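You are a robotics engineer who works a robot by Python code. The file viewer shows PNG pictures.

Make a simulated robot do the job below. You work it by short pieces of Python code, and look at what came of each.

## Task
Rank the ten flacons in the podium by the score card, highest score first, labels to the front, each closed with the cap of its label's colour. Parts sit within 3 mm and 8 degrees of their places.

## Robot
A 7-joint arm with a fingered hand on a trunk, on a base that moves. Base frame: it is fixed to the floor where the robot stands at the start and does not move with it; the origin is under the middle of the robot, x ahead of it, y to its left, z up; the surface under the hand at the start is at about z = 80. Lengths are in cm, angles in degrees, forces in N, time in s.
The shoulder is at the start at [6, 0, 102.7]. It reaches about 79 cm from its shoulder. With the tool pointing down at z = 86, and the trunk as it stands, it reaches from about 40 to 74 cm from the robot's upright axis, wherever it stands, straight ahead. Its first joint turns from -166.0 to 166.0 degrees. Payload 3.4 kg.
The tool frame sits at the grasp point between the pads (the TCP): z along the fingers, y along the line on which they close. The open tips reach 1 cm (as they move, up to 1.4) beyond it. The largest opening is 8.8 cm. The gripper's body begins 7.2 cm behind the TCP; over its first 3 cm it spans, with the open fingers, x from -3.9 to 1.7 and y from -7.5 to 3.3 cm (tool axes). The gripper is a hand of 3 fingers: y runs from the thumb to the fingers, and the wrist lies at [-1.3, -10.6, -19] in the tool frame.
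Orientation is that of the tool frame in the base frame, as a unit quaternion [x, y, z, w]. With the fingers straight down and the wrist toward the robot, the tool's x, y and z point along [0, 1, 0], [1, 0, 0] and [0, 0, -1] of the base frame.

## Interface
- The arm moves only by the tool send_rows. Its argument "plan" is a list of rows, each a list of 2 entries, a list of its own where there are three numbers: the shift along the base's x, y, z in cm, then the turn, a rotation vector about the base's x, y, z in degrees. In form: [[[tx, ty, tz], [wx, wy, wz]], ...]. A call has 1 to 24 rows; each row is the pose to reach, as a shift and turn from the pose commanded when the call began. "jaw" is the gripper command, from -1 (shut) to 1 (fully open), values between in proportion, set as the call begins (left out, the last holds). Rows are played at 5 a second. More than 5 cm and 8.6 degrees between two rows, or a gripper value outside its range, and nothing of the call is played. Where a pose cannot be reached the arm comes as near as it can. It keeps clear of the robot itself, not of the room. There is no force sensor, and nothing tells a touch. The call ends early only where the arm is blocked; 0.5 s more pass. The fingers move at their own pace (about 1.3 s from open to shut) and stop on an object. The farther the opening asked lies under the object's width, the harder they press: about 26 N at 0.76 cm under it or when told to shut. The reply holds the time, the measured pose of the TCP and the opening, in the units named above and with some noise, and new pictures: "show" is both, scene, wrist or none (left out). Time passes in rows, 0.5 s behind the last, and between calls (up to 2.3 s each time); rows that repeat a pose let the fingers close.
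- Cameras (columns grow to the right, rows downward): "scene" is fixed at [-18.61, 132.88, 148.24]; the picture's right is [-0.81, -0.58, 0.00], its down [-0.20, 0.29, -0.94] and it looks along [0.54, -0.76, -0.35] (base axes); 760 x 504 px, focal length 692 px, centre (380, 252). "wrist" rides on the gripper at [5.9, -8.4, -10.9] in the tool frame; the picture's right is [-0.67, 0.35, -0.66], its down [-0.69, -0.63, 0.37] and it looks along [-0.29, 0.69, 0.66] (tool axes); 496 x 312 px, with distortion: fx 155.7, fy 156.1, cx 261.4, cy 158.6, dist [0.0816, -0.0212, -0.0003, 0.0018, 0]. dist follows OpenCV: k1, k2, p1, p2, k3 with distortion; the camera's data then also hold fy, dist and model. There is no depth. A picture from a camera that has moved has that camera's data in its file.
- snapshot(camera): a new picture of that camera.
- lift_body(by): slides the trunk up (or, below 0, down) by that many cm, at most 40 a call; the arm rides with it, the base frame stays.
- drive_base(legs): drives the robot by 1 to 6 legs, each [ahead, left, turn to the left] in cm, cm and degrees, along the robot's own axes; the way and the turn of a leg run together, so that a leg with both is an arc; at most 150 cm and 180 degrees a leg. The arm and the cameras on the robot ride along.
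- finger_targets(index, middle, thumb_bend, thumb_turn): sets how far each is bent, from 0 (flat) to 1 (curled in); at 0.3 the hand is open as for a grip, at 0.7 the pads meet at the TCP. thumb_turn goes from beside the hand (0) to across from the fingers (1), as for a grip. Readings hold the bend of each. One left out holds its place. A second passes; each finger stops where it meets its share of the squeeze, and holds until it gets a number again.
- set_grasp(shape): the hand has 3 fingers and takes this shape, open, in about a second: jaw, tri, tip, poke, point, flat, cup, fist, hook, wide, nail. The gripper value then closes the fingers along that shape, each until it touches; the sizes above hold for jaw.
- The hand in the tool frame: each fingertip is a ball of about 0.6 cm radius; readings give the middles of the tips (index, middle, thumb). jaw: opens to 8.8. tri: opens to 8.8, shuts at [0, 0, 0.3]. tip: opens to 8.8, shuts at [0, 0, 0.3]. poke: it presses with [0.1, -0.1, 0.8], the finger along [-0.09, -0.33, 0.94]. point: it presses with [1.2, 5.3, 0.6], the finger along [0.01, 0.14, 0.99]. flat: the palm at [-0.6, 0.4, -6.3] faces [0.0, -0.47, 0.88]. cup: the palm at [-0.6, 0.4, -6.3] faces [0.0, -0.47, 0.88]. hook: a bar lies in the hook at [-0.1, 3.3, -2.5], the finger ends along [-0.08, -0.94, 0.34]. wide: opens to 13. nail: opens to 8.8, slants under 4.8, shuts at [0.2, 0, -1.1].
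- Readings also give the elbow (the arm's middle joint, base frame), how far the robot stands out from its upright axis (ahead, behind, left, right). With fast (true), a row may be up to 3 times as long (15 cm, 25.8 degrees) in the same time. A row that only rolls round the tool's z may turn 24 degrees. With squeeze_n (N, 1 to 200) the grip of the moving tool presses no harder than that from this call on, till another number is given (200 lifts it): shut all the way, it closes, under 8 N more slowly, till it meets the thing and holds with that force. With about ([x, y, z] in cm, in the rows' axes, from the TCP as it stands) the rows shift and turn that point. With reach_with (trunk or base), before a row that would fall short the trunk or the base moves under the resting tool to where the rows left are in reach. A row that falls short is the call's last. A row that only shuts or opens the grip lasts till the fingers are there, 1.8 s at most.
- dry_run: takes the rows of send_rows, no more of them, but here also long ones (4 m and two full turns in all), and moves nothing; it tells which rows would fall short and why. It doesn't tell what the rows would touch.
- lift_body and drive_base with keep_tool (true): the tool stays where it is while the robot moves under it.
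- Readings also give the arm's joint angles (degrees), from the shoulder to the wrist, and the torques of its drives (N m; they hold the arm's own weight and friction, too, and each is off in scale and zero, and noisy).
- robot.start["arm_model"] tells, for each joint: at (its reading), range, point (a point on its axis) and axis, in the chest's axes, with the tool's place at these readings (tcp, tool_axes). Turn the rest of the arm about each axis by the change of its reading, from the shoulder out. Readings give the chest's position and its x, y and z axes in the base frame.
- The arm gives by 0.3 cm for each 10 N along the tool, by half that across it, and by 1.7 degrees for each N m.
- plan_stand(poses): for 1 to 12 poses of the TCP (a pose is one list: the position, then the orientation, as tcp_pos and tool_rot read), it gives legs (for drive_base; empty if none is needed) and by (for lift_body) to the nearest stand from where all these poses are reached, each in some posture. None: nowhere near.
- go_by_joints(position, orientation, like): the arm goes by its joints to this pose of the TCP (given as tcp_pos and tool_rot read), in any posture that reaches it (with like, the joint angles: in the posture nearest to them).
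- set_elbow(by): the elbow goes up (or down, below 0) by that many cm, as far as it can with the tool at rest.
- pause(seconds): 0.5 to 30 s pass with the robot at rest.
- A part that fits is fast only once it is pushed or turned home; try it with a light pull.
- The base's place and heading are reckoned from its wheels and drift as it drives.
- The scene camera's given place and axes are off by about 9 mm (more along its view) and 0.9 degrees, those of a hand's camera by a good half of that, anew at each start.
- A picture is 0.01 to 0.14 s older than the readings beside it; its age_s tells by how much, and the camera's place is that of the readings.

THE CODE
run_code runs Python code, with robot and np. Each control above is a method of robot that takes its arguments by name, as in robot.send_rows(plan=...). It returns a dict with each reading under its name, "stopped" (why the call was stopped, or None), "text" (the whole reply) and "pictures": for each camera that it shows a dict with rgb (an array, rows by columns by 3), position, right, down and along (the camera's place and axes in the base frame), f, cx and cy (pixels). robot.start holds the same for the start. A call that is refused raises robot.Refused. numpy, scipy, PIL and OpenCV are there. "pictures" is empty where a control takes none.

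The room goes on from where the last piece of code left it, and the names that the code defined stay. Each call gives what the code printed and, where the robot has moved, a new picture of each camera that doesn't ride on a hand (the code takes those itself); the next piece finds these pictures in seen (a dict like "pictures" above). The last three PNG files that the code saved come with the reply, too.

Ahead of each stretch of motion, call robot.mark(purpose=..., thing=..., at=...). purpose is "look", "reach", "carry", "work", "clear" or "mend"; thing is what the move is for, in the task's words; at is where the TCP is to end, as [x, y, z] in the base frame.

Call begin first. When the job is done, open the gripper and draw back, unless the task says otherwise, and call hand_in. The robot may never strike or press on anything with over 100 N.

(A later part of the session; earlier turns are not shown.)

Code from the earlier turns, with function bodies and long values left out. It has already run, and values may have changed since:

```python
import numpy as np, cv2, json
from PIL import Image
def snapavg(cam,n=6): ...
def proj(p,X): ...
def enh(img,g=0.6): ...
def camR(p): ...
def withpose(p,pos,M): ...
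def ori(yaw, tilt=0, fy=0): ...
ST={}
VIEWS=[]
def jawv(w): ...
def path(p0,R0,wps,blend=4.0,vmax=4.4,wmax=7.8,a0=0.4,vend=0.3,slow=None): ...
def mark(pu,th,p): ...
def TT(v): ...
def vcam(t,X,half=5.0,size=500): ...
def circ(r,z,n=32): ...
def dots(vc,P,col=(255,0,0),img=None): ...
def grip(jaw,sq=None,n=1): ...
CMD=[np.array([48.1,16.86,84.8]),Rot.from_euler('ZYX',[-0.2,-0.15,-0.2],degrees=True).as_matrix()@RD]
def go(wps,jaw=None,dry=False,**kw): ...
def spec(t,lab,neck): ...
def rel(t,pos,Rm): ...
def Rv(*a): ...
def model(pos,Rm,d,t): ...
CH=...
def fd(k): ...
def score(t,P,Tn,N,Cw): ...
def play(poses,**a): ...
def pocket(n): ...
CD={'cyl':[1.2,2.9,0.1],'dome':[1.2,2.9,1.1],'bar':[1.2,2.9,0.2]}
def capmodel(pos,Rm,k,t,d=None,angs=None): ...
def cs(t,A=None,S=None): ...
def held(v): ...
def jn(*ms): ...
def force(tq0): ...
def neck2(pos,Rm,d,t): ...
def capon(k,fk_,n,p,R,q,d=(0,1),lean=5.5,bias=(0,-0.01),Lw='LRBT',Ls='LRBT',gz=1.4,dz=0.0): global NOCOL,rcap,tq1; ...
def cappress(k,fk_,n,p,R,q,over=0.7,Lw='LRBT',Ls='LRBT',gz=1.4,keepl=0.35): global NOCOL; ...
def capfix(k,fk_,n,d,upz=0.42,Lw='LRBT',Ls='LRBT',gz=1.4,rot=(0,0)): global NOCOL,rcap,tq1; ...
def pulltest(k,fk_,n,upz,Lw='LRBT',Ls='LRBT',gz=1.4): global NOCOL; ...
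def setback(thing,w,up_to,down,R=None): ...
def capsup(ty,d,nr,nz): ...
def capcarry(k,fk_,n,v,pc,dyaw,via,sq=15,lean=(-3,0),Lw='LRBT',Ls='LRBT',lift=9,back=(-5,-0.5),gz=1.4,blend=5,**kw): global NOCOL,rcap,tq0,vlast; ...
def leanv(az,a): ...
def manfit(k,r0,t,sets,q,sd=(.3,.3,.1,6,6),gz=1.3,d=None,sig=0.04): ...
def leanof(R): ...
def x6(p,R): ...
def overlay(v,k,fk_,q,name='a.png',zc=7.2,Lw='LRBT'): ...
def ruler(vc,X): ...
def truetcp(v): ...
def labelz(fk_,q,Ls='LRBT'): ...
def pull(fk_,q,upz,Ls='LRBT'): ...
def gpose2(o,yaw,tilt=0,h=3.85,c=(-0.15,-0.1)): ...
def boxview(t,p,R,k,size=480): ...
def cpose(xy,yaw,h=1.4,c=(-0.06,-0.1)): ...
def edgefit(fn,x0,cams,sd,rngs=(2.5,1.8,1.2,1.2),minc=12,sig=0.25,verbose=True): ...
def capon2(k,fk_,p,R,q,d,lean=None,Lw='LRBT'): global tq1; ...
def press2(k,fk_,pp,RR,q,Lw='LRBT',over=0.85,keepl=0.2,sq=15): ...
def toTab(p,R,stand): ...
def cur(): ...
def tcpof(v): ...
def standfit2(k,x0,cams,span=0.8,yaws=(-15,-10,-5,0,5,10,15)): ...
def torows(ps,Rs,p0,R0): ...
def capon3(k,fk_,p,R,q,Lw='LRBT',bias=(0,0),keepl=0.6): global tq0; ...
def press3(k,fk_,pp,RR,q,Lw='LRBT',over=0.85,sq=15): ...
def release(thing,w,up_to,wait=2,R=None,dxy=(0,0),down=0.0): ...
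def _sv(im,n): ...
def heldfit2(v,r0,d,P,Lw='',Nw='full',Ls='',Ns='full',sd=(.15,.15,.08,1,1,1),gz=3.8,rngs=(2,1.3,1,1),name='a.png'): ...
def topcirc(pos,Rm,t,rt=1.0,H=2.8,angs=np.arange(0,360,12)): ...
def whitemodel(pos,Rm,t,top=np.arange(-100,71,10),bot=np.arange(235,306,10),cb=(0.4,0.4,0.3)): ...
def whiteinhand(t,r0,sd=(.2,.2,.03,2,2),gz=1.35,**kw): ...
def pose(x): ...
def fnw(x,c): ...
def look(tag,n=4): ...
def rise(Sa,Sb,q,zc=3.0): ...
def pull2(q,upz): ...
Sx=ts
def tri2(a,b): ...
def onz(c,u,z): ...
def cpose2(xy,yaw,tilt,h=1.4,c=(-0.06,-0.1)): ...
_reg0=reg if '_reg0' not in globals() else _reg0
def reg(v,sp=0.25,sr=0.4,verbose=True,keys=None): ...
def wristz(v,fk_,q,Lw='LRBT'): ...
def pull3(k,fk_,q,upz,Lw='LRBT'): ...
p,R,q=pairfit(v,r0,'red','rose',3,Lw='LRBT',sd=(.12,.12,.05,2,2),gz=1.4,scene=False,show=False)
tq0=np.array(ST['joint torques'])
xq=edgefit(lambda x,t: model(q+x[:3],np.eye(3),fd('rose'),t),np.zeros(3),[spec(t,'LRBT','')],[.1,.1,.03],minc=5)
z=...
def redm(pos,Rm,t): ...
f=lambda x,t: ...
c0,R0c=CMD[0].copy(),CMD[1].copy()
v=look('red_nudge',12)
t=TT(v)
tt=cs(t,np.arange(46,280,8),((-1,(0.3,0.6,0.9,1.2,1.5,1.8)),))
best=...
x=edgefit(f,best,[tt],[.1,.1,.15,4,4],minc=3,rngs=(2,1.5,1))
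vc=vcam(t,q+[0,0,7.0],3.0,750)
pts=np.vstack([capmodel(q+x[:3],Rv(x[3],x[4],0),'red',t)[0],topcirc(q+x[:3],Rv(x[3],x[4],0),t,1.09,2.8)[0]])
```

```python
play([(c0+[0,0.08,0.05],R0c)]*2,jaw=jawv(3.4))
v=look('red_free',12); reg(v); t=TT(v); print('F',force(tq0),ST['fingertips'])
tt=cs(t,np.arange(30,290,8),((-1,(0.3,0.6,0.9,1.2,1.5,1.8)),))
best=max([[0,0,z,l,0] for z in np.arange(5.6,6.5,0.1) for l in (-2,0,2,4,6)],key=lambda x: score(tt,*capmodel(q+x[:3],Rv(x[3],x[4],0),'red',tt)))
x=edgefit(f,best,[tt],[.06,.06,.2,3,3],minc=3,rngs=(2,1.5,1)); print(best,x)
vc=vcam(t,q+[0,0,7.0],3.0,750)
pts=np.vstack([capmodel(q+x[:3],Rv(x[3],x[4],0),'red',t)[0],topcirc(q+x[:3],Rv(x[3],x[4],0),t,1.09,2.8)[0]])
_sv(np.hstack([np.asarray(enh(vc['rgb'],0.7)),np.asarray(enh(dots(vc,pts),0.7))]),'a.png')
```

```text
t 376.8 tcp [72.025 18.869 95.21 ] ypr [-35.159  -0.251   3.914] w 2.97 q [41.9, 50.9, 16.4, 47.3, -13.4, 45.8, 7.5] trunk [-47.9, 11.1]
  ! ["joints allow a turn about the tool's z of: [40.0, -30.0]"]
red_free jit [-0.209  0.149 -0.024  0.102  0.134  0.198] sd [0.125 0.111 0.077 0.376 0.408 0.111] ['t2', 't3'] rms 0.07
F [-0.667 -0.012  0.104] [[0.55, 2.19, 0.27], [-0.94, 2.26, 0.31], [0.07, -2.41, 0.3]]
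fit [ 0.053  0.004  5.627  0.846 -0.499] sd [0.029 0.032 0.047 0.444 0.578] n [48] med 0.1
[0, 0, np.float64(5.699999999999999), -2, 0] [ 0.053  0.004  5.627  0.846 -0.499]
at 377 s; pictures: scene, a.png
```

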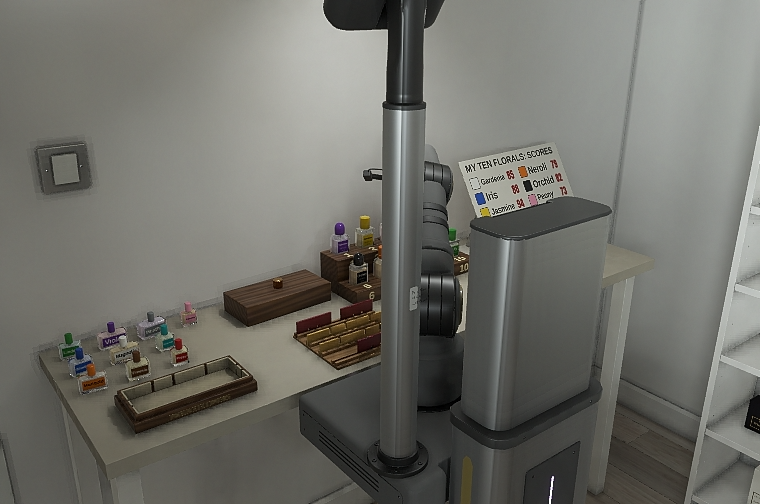

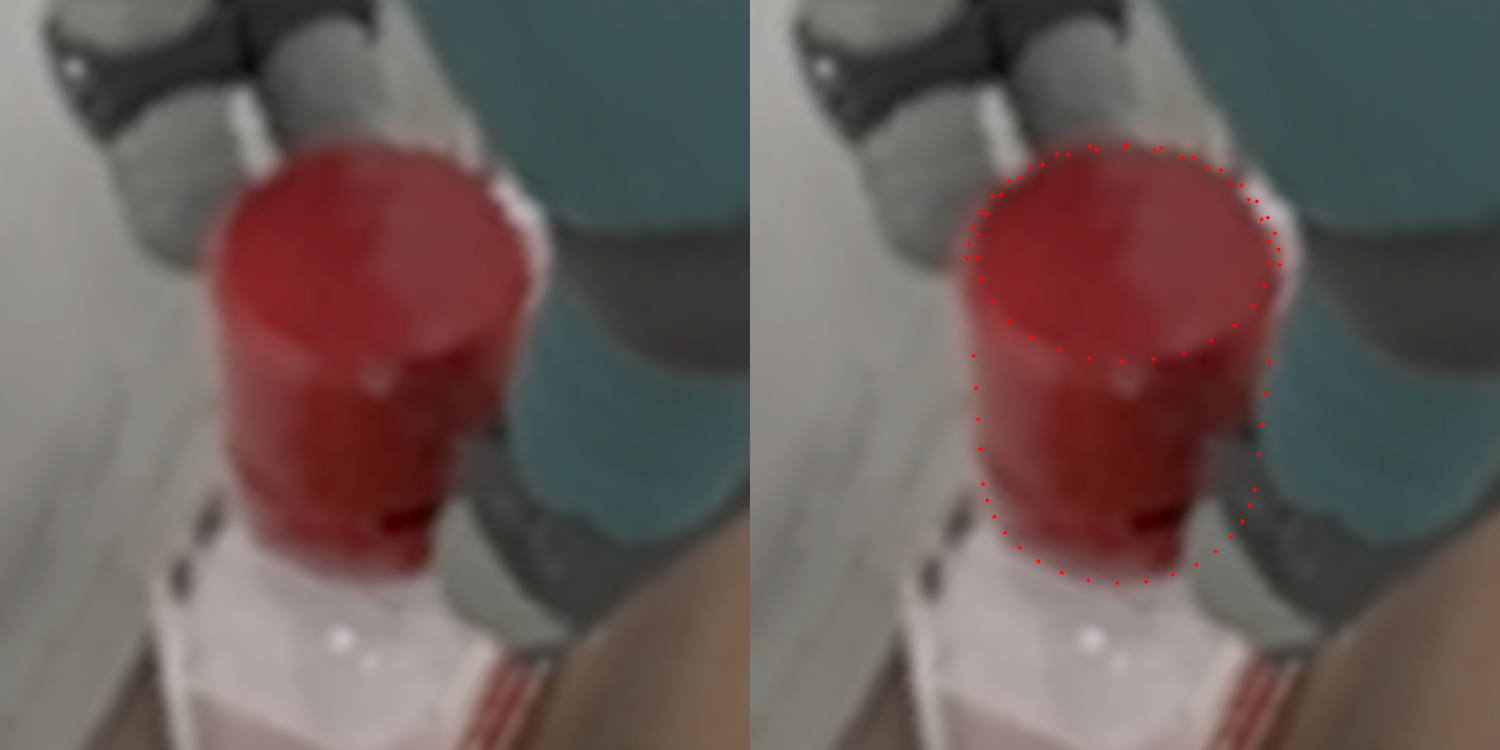

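```python
pp=q+x[:3]; RR=Rv(x[3],x[4],0)
rt=tcpof(v)[1].T@(pp+[0,0,1.4]-truetcp(v)); print('rel tool',rt)
rcap=rel(TT(v),pp,RR); tq0=np.array(ST['joint torques'])
mark('work','red cap',CMD[0]-[0,0,0.8])
grip(-1,12)
c0,R0c=CMD[0].copy(),CMD[1].copy()
play([(c0-[0,0,dz*0.8],R0c) for dz in (0.1,0.35,0.7,1.0)],jaw=-1,squeeze_n=15)
v=look('red_press',8); reg(v); F=force(tq0); print(ST['fingertips'],'F',F)
overlay(v,'red','rose',q,Lw='LRBT',name='b.png')
if F[2]>7: dz=pull3('red','rose',q,1.25)
```

```text
rel tool [0.047 0.047 0.451]
t 378.1 tcp [72.019 18.888 95.19 ] ypr [-35.049  -0.217   3.804] w 1.8 q [41.9, 50.9, 16.4, 47.3, -13.4, 45.7, 7.5] trunk [-47.9, 11.1]
  ! ["joints allow a turn about the tool's z of: [40.0, -30.0]"]
  tips [[0.47, 1.63, 0.31], [-1.01, 1.5, 0.29], [0.04, -1.46, 0.35]] bend [0.61, 0.62, 0.62, 1.0]
t 379.2 tcp [71.95  19.014 94.98 ] ypr [-35.069  -0.762   3.98 ] w 1.79 q [42.1, 50.5, 16.3, 48.6, -13.4, 44.5, 7.6] trunk [-47.9, 11.1]
  ! ["joints allow a turn about the tool's z of: [40.0, -30.0]"]
red_press jit [-0.027  0.314 -0.11  -0.281  0.022  0.126] sd [0.11  0.05  0.066 0.19  0.361 0.128] ['t2', 't3', 't4', 't5'] rms 2.36
[[0.47, 1.63, 0.31], [-1.03, 1.38, 0.21], [-0.04, -1.51, 0.22]] F [ 0.915 -0.396  9.797]
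flacon shift [ 0.043  0.06  -0.004]
cap if rigid [0.012 0.117 5.468]
t 380.2 tcp [71.931 18.903 95.7  ] ypr [-35.049  -0.217   3.804] w 1.74 q [41.8, 50.6, 16.3, 47.0, -13.3, 46.3, 7.4] trunk [-47.9, 11.1]
  ! ["joints allow a turn about the tool's z of: [40.0, -30.0]"]
flacon [-0.021 -0.018  0.591] -> [0.005 0.008 0.556] F [ 1.962 -1.344 -1.473]
at 380 s; pictures: scene, b.png, c.png
```

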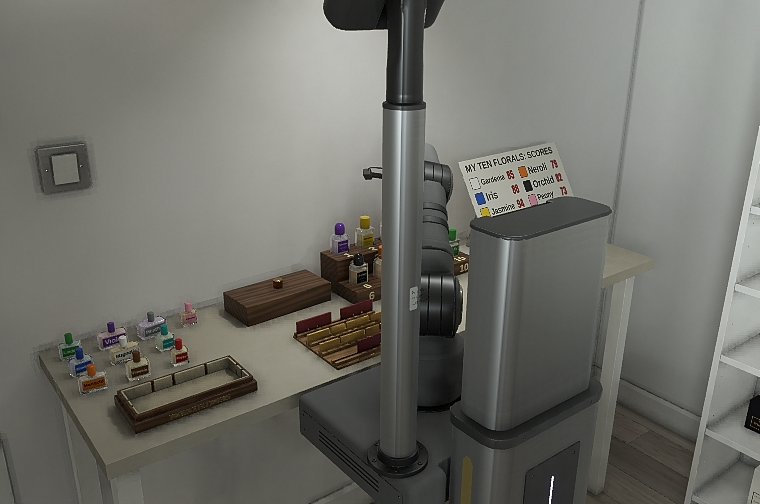

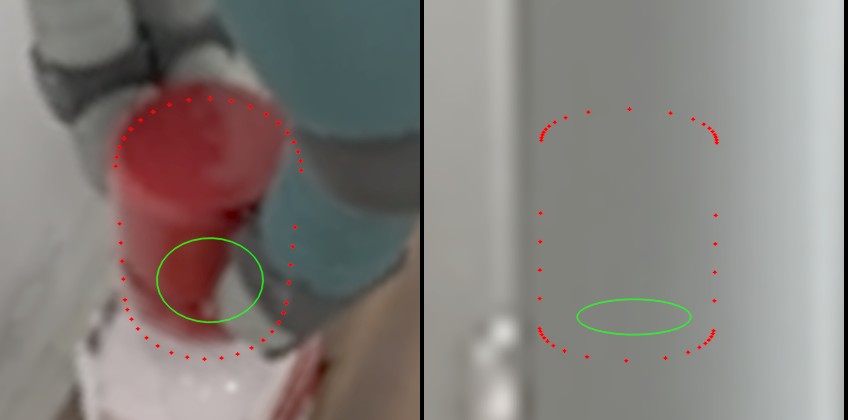

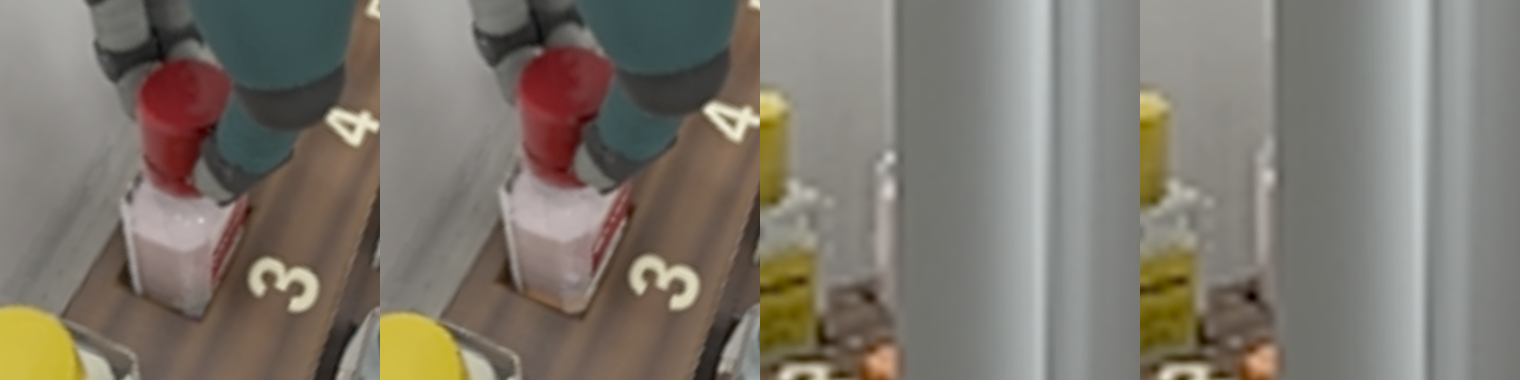

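```python
v=VIEWS[-1]; t=TT(v); pT,RT_=tcpof(v); pT=truetcp(v)
cp_=RT_.T@(t['position']-pT); cR=RT_.T@camR(t)
poly=np.array([(690,660),(760,480),(830,400),(930,355),(1270,465),(1488,385),(1488,936),(1170,936),(1010,620),(770,705)])/3
def vis(p_,R_):
    c=withpose(t,p_+R_@cp_,R_@cR); ok=[]
    for n in range(1,11):
        X=np.array([pocket(n)+[-1.4,dv,dz] for dv in (-2,2) for dz in (0,4)]+[pocket(n)+[0,0,7.3]])
        uv=np.atleast_2d(proj(c,X)); d=X-c['position']; a=(d@c['along'])/np.linalg.norm(d,axis=1)
        ok.append(all(a>0.45) and all((uv[:,0]>3)&(uv[:,0]<492)&(uv[:,1]>3)&(uv[:,1]<308)) and all(cv2.pointPolygonTest(poly.astype(np.float32),(float(a_),float(b_)),False)<0 for a_,b_ in uv))
    return ok,np.linalg.norm(c['position']-pocket(5))
res_=[]
for u_ in (48,52,55):
  for v_ in (10,16,22,28):
    for z_ in (92,96):
      for yaw in (-50,-35,-20,0):
        for tilt in (0,15,30):
            ok,dd=vis(np.array([u_,v_,z_]),ori(yaw,tilt)); res_.append((sum(ok),-round(dd,1),u_,v_,z_,yaw,tilt,''.join('x' if o else '.' for o in ok)))
for r_ in sorted(res_,reverse=True)[:14]: print(r_)
```

```text
(9, np.float64(-42.7), 48, 22, 92, -50, 30, 'xxxxxxxxx.')
(9, np.float64(-42.8), 48, 22, 96, -50, 15, '.xxxxxxxxx')
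(9, np.float64(-43.8), 48, 22, 96, -35, 15, 'xxxxxxxxx.')
(9, np.float64(-44.0), 48, 22, 96, -50, 30, 'xxxxxxxxx.')
(9, np.float64(-46.9), 48, 28, 96, -50, 15, 'xxxxxxxxx.')
(8, np.float64(-35.6), 52, 10, 92, 0, 30, 'xxxx.xxxx.')
(8, np.float64(-36.5), 52, 16, 96, -50, 15, '.xxxx.xxxx')
(8, np.float64(-36.7), 52, 10, 96, 0, 30, 'xxxx.xxxx.')
(8, np.float64(-37.5), 55, 22, 96, -50, 0, '.xxxxxxxx.')
(8, np.float64(-38.1), 55, 22, 92, -50, 30, 'xxxxxxxx..')
(8, np.float64(-38.4), 52, 16, 96, -35, 30, 'xxxxx.xxx.')
(8, np.float64(-38.6), 55, 22, 96, -50, 15, 'xxxxxxxx..')
(8, np.float64(-38.8), 48, 10, 96, -20, 15, '.xxxx.xxxx')
(8, np.float64(-38.8), 48, 10, 96, -35, 30, '.xxxx.xxxx')
at 380 s; pictures: none, as the robot has not moved
```

```python
end=(np.array([50,20,97.0]),ori(-45,12))
go([(CMD[0]+[0,0,3.2],None),(np.array([62,19.5,99.3]),None),end],dry=True)
play([(CMD[0]-[0,0,0.6],CMD[1])])
mark('clear','red cap',end[0])
p0,R0_=CMD[0].copy(),CMD[1].copy()
ps,Rs=path(p0,R0_,[(np.r_[p0[:2],99.6],None),(np.array([62,19.5,99.6]),None),end],blend=1.2,vmax=3.6,a0=0.25,vend=0.3)
play([(p0,R0_)]*2+list(zip(ps,Rs)),jaw=jawv(5.5))
KEYS=None
v=look('final',12); _reg0(v); t=TT(v)
vc=vcam(t,np.array([68,20,89.]),21,1400); _sv(enh(vc['rgb'][350:1050],0.75),'a.png')
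S=snapavg('scene',12); _sv(np.asarray(Image.fromarray(np.clip(S['rgb'],0,255).astype(np.uint8)).resize((1520,1008),Image.LANCZOS)),'b.png')
```

```text
8 rows; every row is in reach
t 380.7 tcp [72.002 18.946 95.06 ] ypr [-35.055  -0.363   3.875] w 1.74 q [41.9, 50.6, 16.2, 47.9, -13.3, 45.4, 7.5] trunk [-47.9, 11.1]
  ! ["joints allow a turn about the tool's z of: [40.0, -30.0]"]
t 385.5 tcp [49.894 19.841 96.96 ] ypr [-45.573  -8.432   8.36 ] w 5.68 q [81.0, 3.1, 28.4, 117.4, 35.2, 18.1, -34.3] trunk [-47.9, 11.1]
  ! ["joints allow a turn about the tool's z of: [0.0, -150.0]"]
final jit [-0.07   0.436  0.021 -0.112 -0.015  0.007] sd [0.068 0.058 0.06  0.087 0.168 0.07 ] ['t1', 't6', 'f6', 't2', 't7', 'f7', 't8', 'f8', 't4', 't9', 'f9', 't5', 't10', 'f10'] rms 2.64
at 385 s; pictures: scene, a.png, b.png
```

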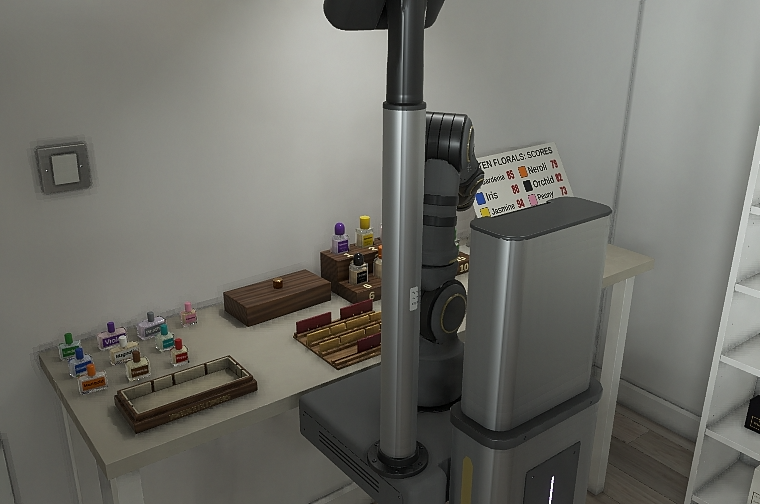

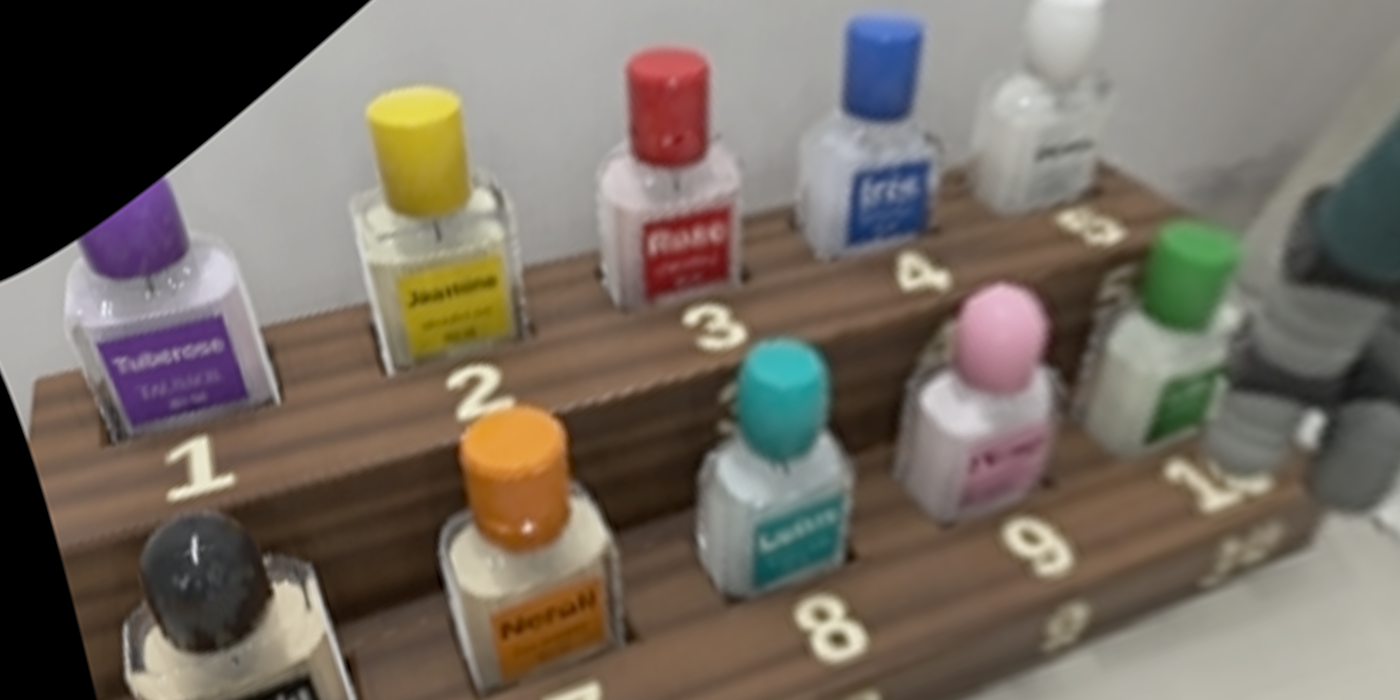

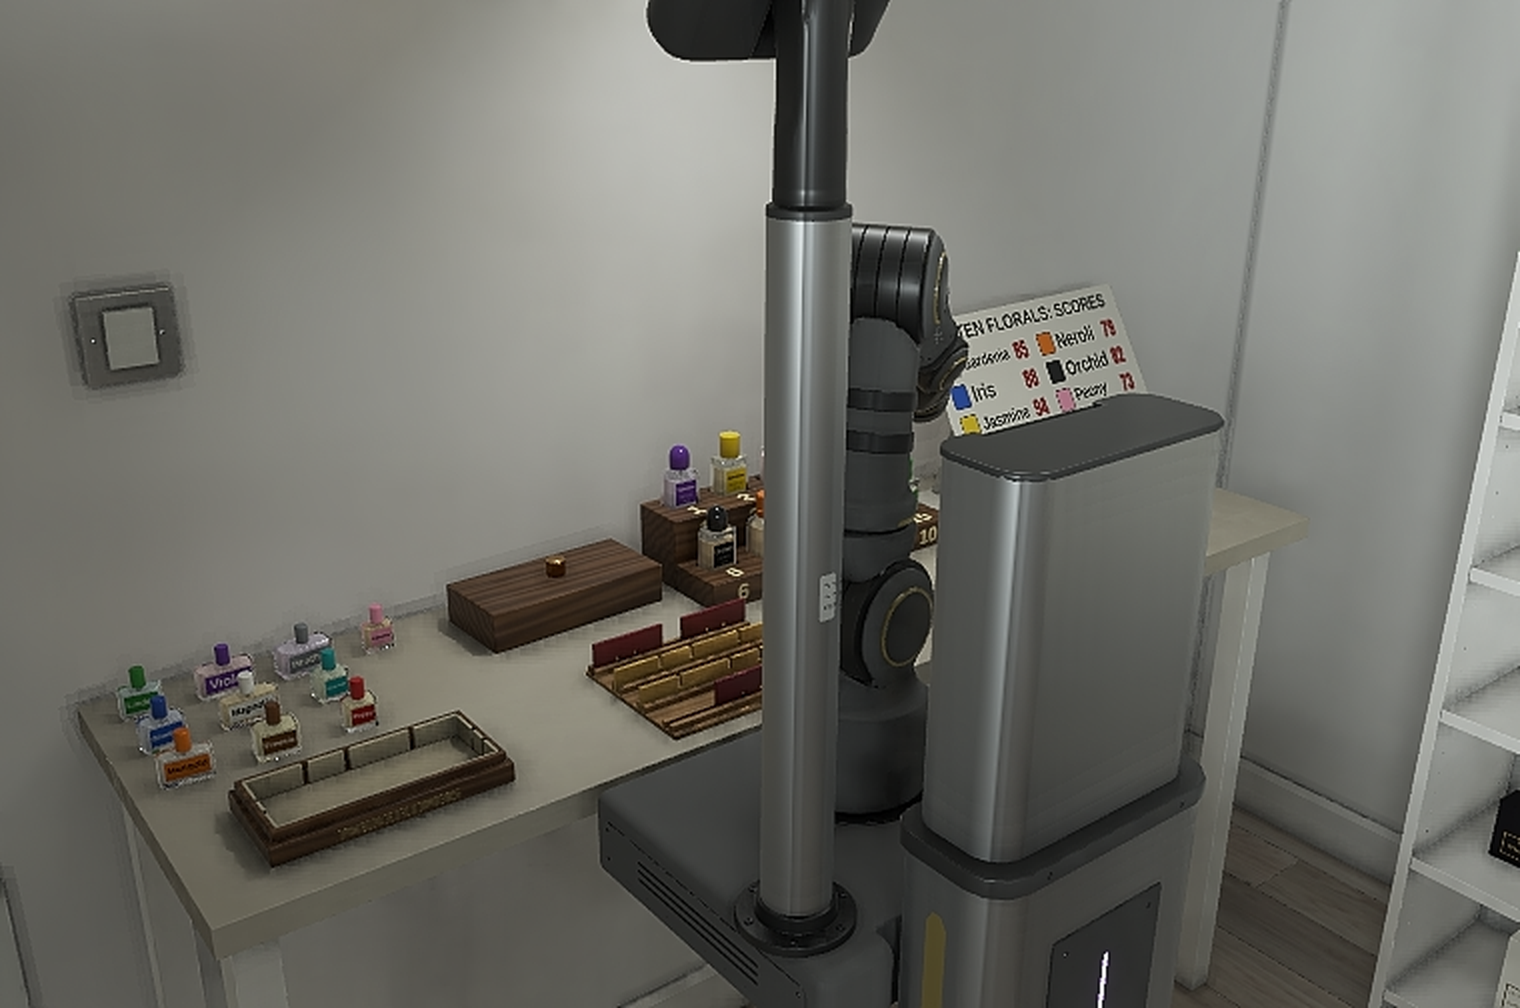

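```python
print(list(CH))
order={1:'purple',2:'yellow',3:'red',4:'blue',5:'white',6:'black',7:'orange',8:'teal',9:'pink',10:'green'}
CD['dome']=[1.17,2.8,1.2,0.12]
rows=[];ims=[]
for n,k in order.items():
    q0=pocket(n)-[0,0,1.35]; vc=vcam(t,q0+[0,0,4.6],5.2,300)
    pts=np.vstack([capmodel(q0+[0,0,5.7],np.eye(3),k,t)[0][::2],model(q0,np.eye(3),fd('rose'),spec(t,'LRBT',''))[0]])
    ims.append(np.asarray(enh(dots(vc,pts),0.75)))
_sv(np.vstack([np.hstack(ims[:5]),np.hstack(ims[5:])]),'a.png')
S0=robot.start['pictures']['scene']['rgb']; 
a=np.asarray(Image.fromarray(S0[260:440,30:400]).resize((1480,720),Image.LANCZOS)); b=np.asarray(Image.fromarray(np.clip(S['rgb'][260:440,30:400],0,255).astype(np.uint8)).resize((1480,720),Image.LANCZOS))
_sv(np.vstack([a,b]),'b.png')
VW={w_['tag']:w_ for w_ in VIEWS}
_sv(np.hstack([np.asarray(enh(vcam(TT(VW[g_]),pocket(5)+[-1.3,0,1.6],3,400)['rgb'],0.8)) for g_ in ('white_pre2','final','red_over','orange_over2')]),'c.png')
```

```text
['jas', 'iris', 'tube', 'orchid', 'lotus', 'rose', 'neroli', 'lily', 'peony', 'gard']
at 385 s; pictures: a.png, b.png, c.png
```

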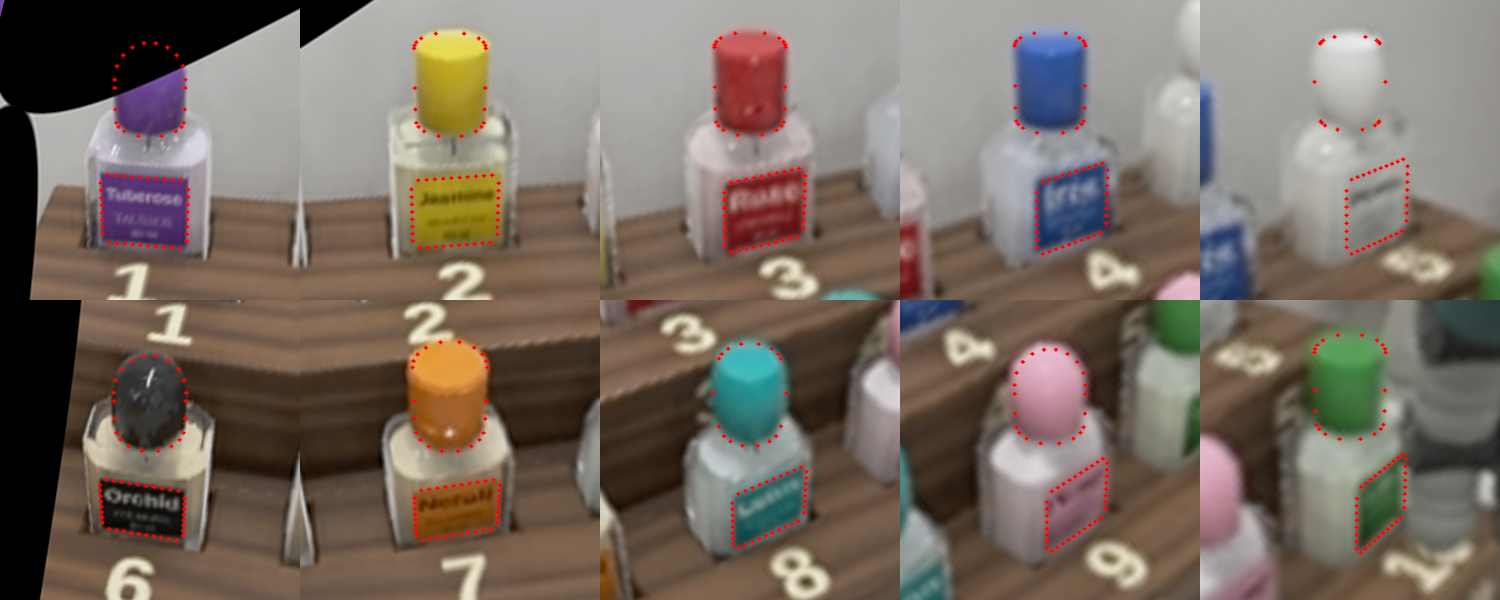

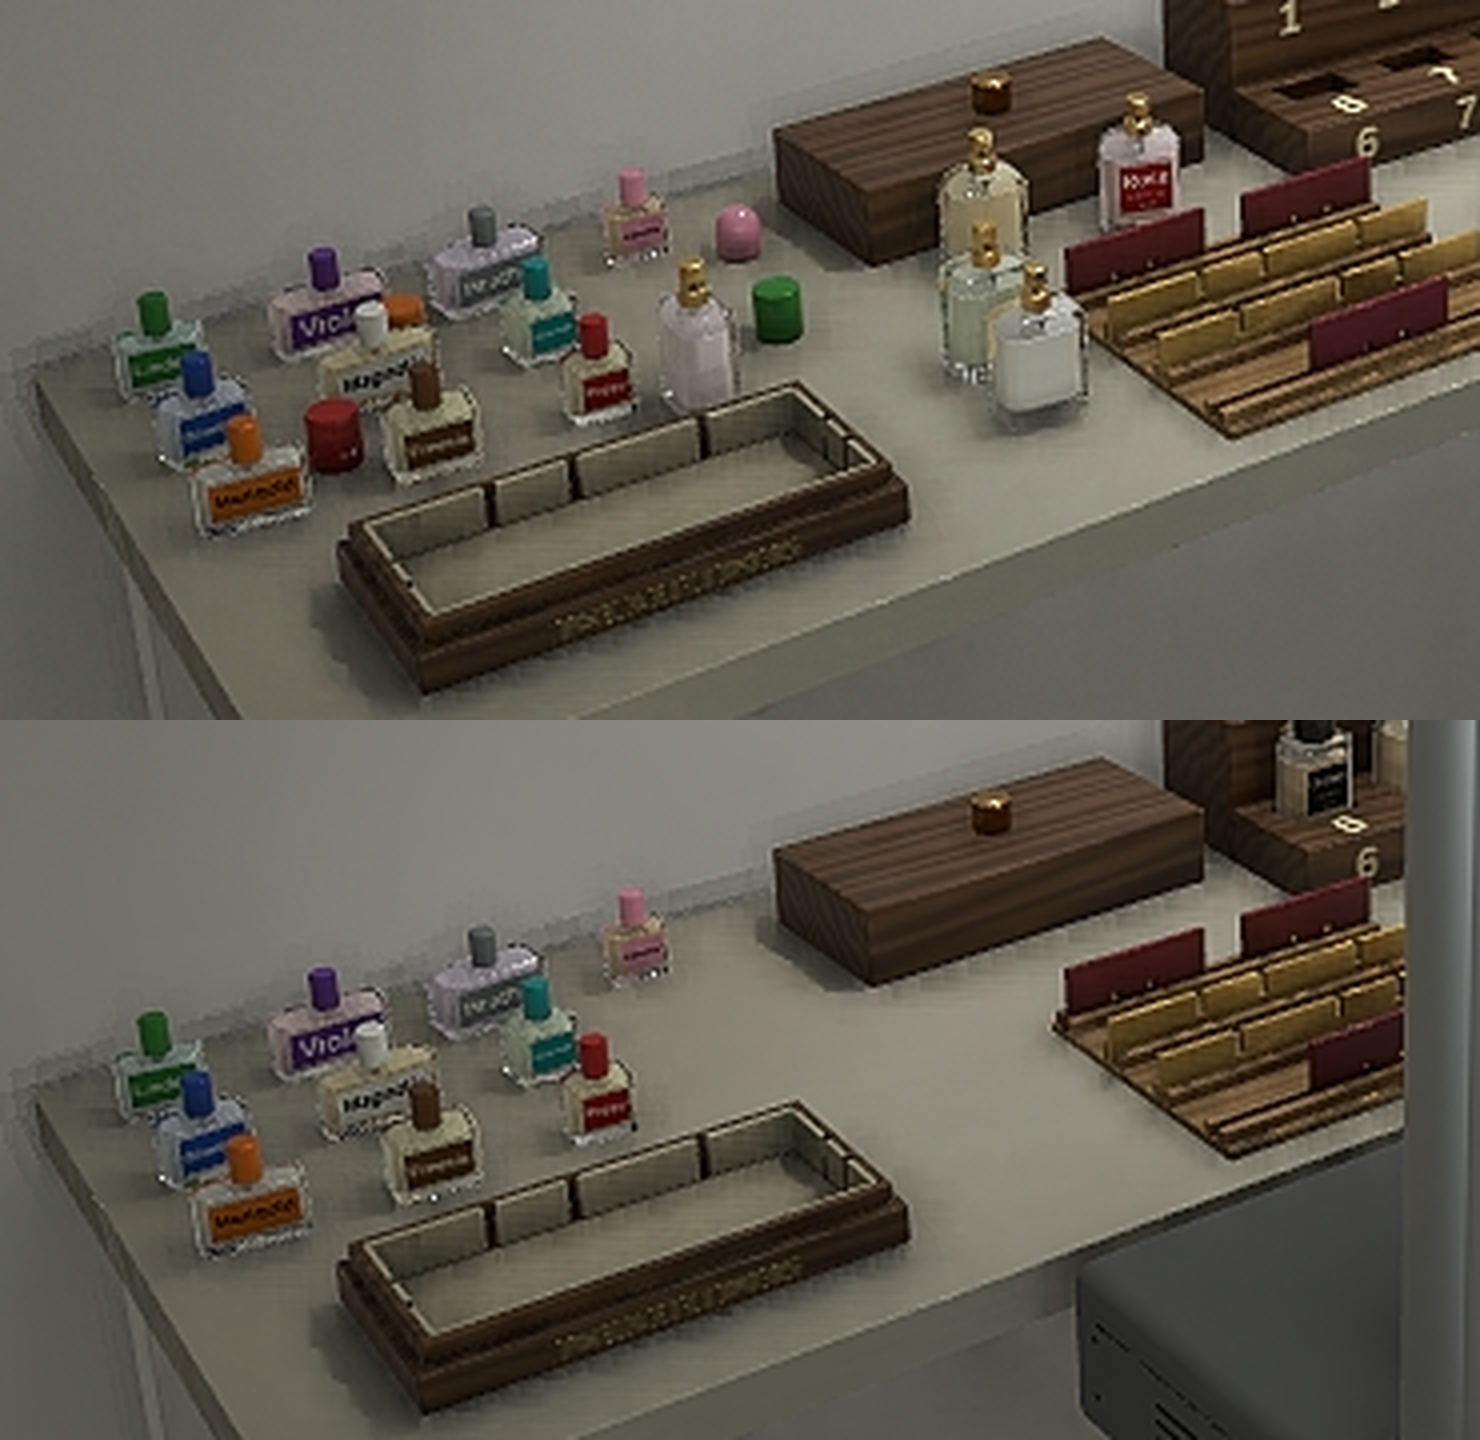

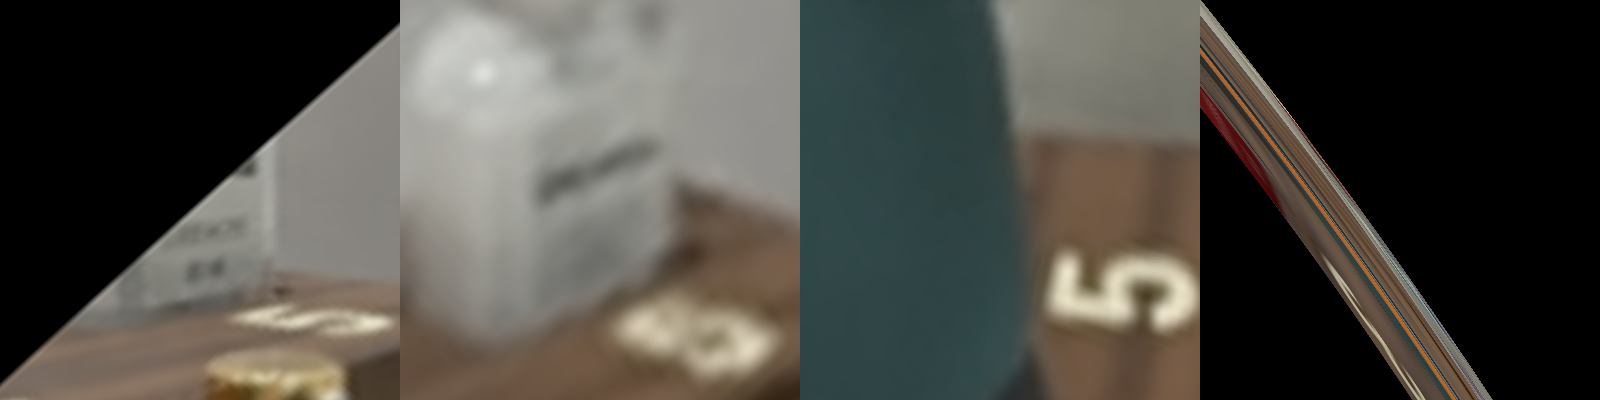

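```python
keys={1:'tube',2:'jas',3:'rose',4:'iris',6:'orchid',7:'neroli',8:'lotus',9:'peony',10:'lily'}
for n,k in keys.items():
    q0=pocket(n)-[0,0,1.35]; cams=[spec(t,'LRBT','')]+([spec(Sx,'LRBT','')] if n not in (9,) else [])
    x=edgefit(lambda x,c: model(q0+x[:3],Rv(x[3],x[4],x[5]),fd(k),c),np.zeros(6),cams,[.15,.2,.2,1.5,1.5,3],minc=5,rngs=(1.5,1.2,1),verbose=False); print(n,k,np.round(x,2))
vs=vcam(Sx,pocket(10)+[3,3,4],10,800); pts=np.vstack([capmodel(pocket(n)+[0,0,4.35],np.eye(3),k,Sx)[0] for n,k in ((10,'green'),(5,'white'))])
_sv(dots(vs,pts),'a.png'); print(ST['width'])
```

```text
1 tube [ 0.06  0.06  0.05  0.3  -0.19  1.06]
2 jas [ 0.08  0.02  0.11  0.36 -1.68  1.45]
3 rose [ 0.05  0.02  0.02  0.24 -0.72  0.74]
4 iris [ 0.14 -0.14 -0.03 -0.06  0.38 -2.73]
6 orchid [ 0.08  0.08  0.    0.26 -0.54  1.98]
7 neroli [ 0.08  0.11  0.06 -0.3  -0.99  2.49]
8 lotus [ 0.17  0.   -0.05 -0.29 -0.93  2.88]
9 peony [0.11 0.08 0.06 0.66 0.38 1.31]
10 lily [ 0.2  -0.06 -0.07  0.44 -0.42  2.66]
5.68
at 385 s; pictures: a.png
```

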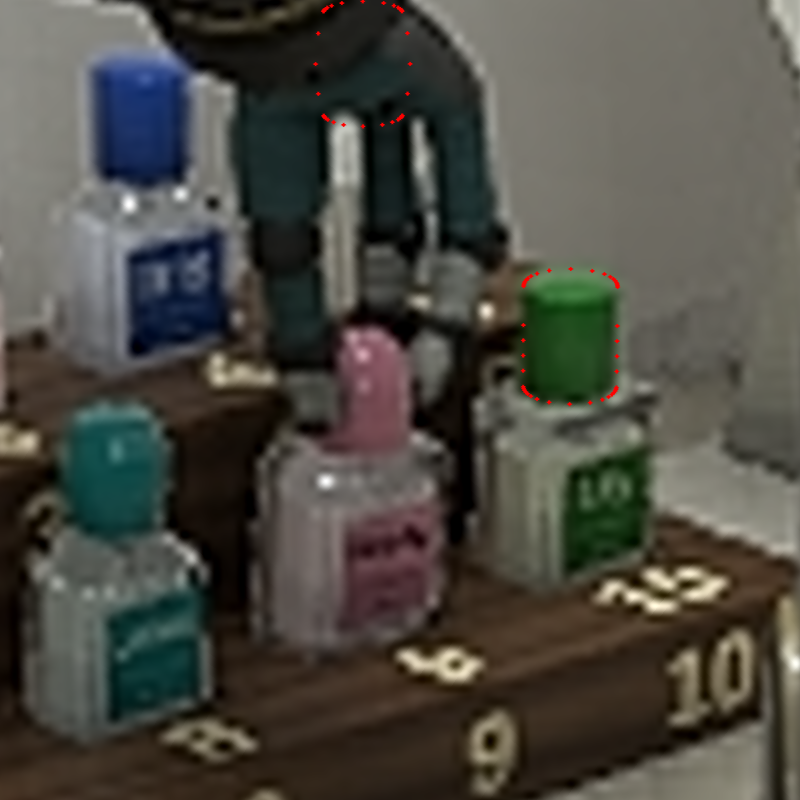

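Request:
hand_in()

```text
Handed in.
```

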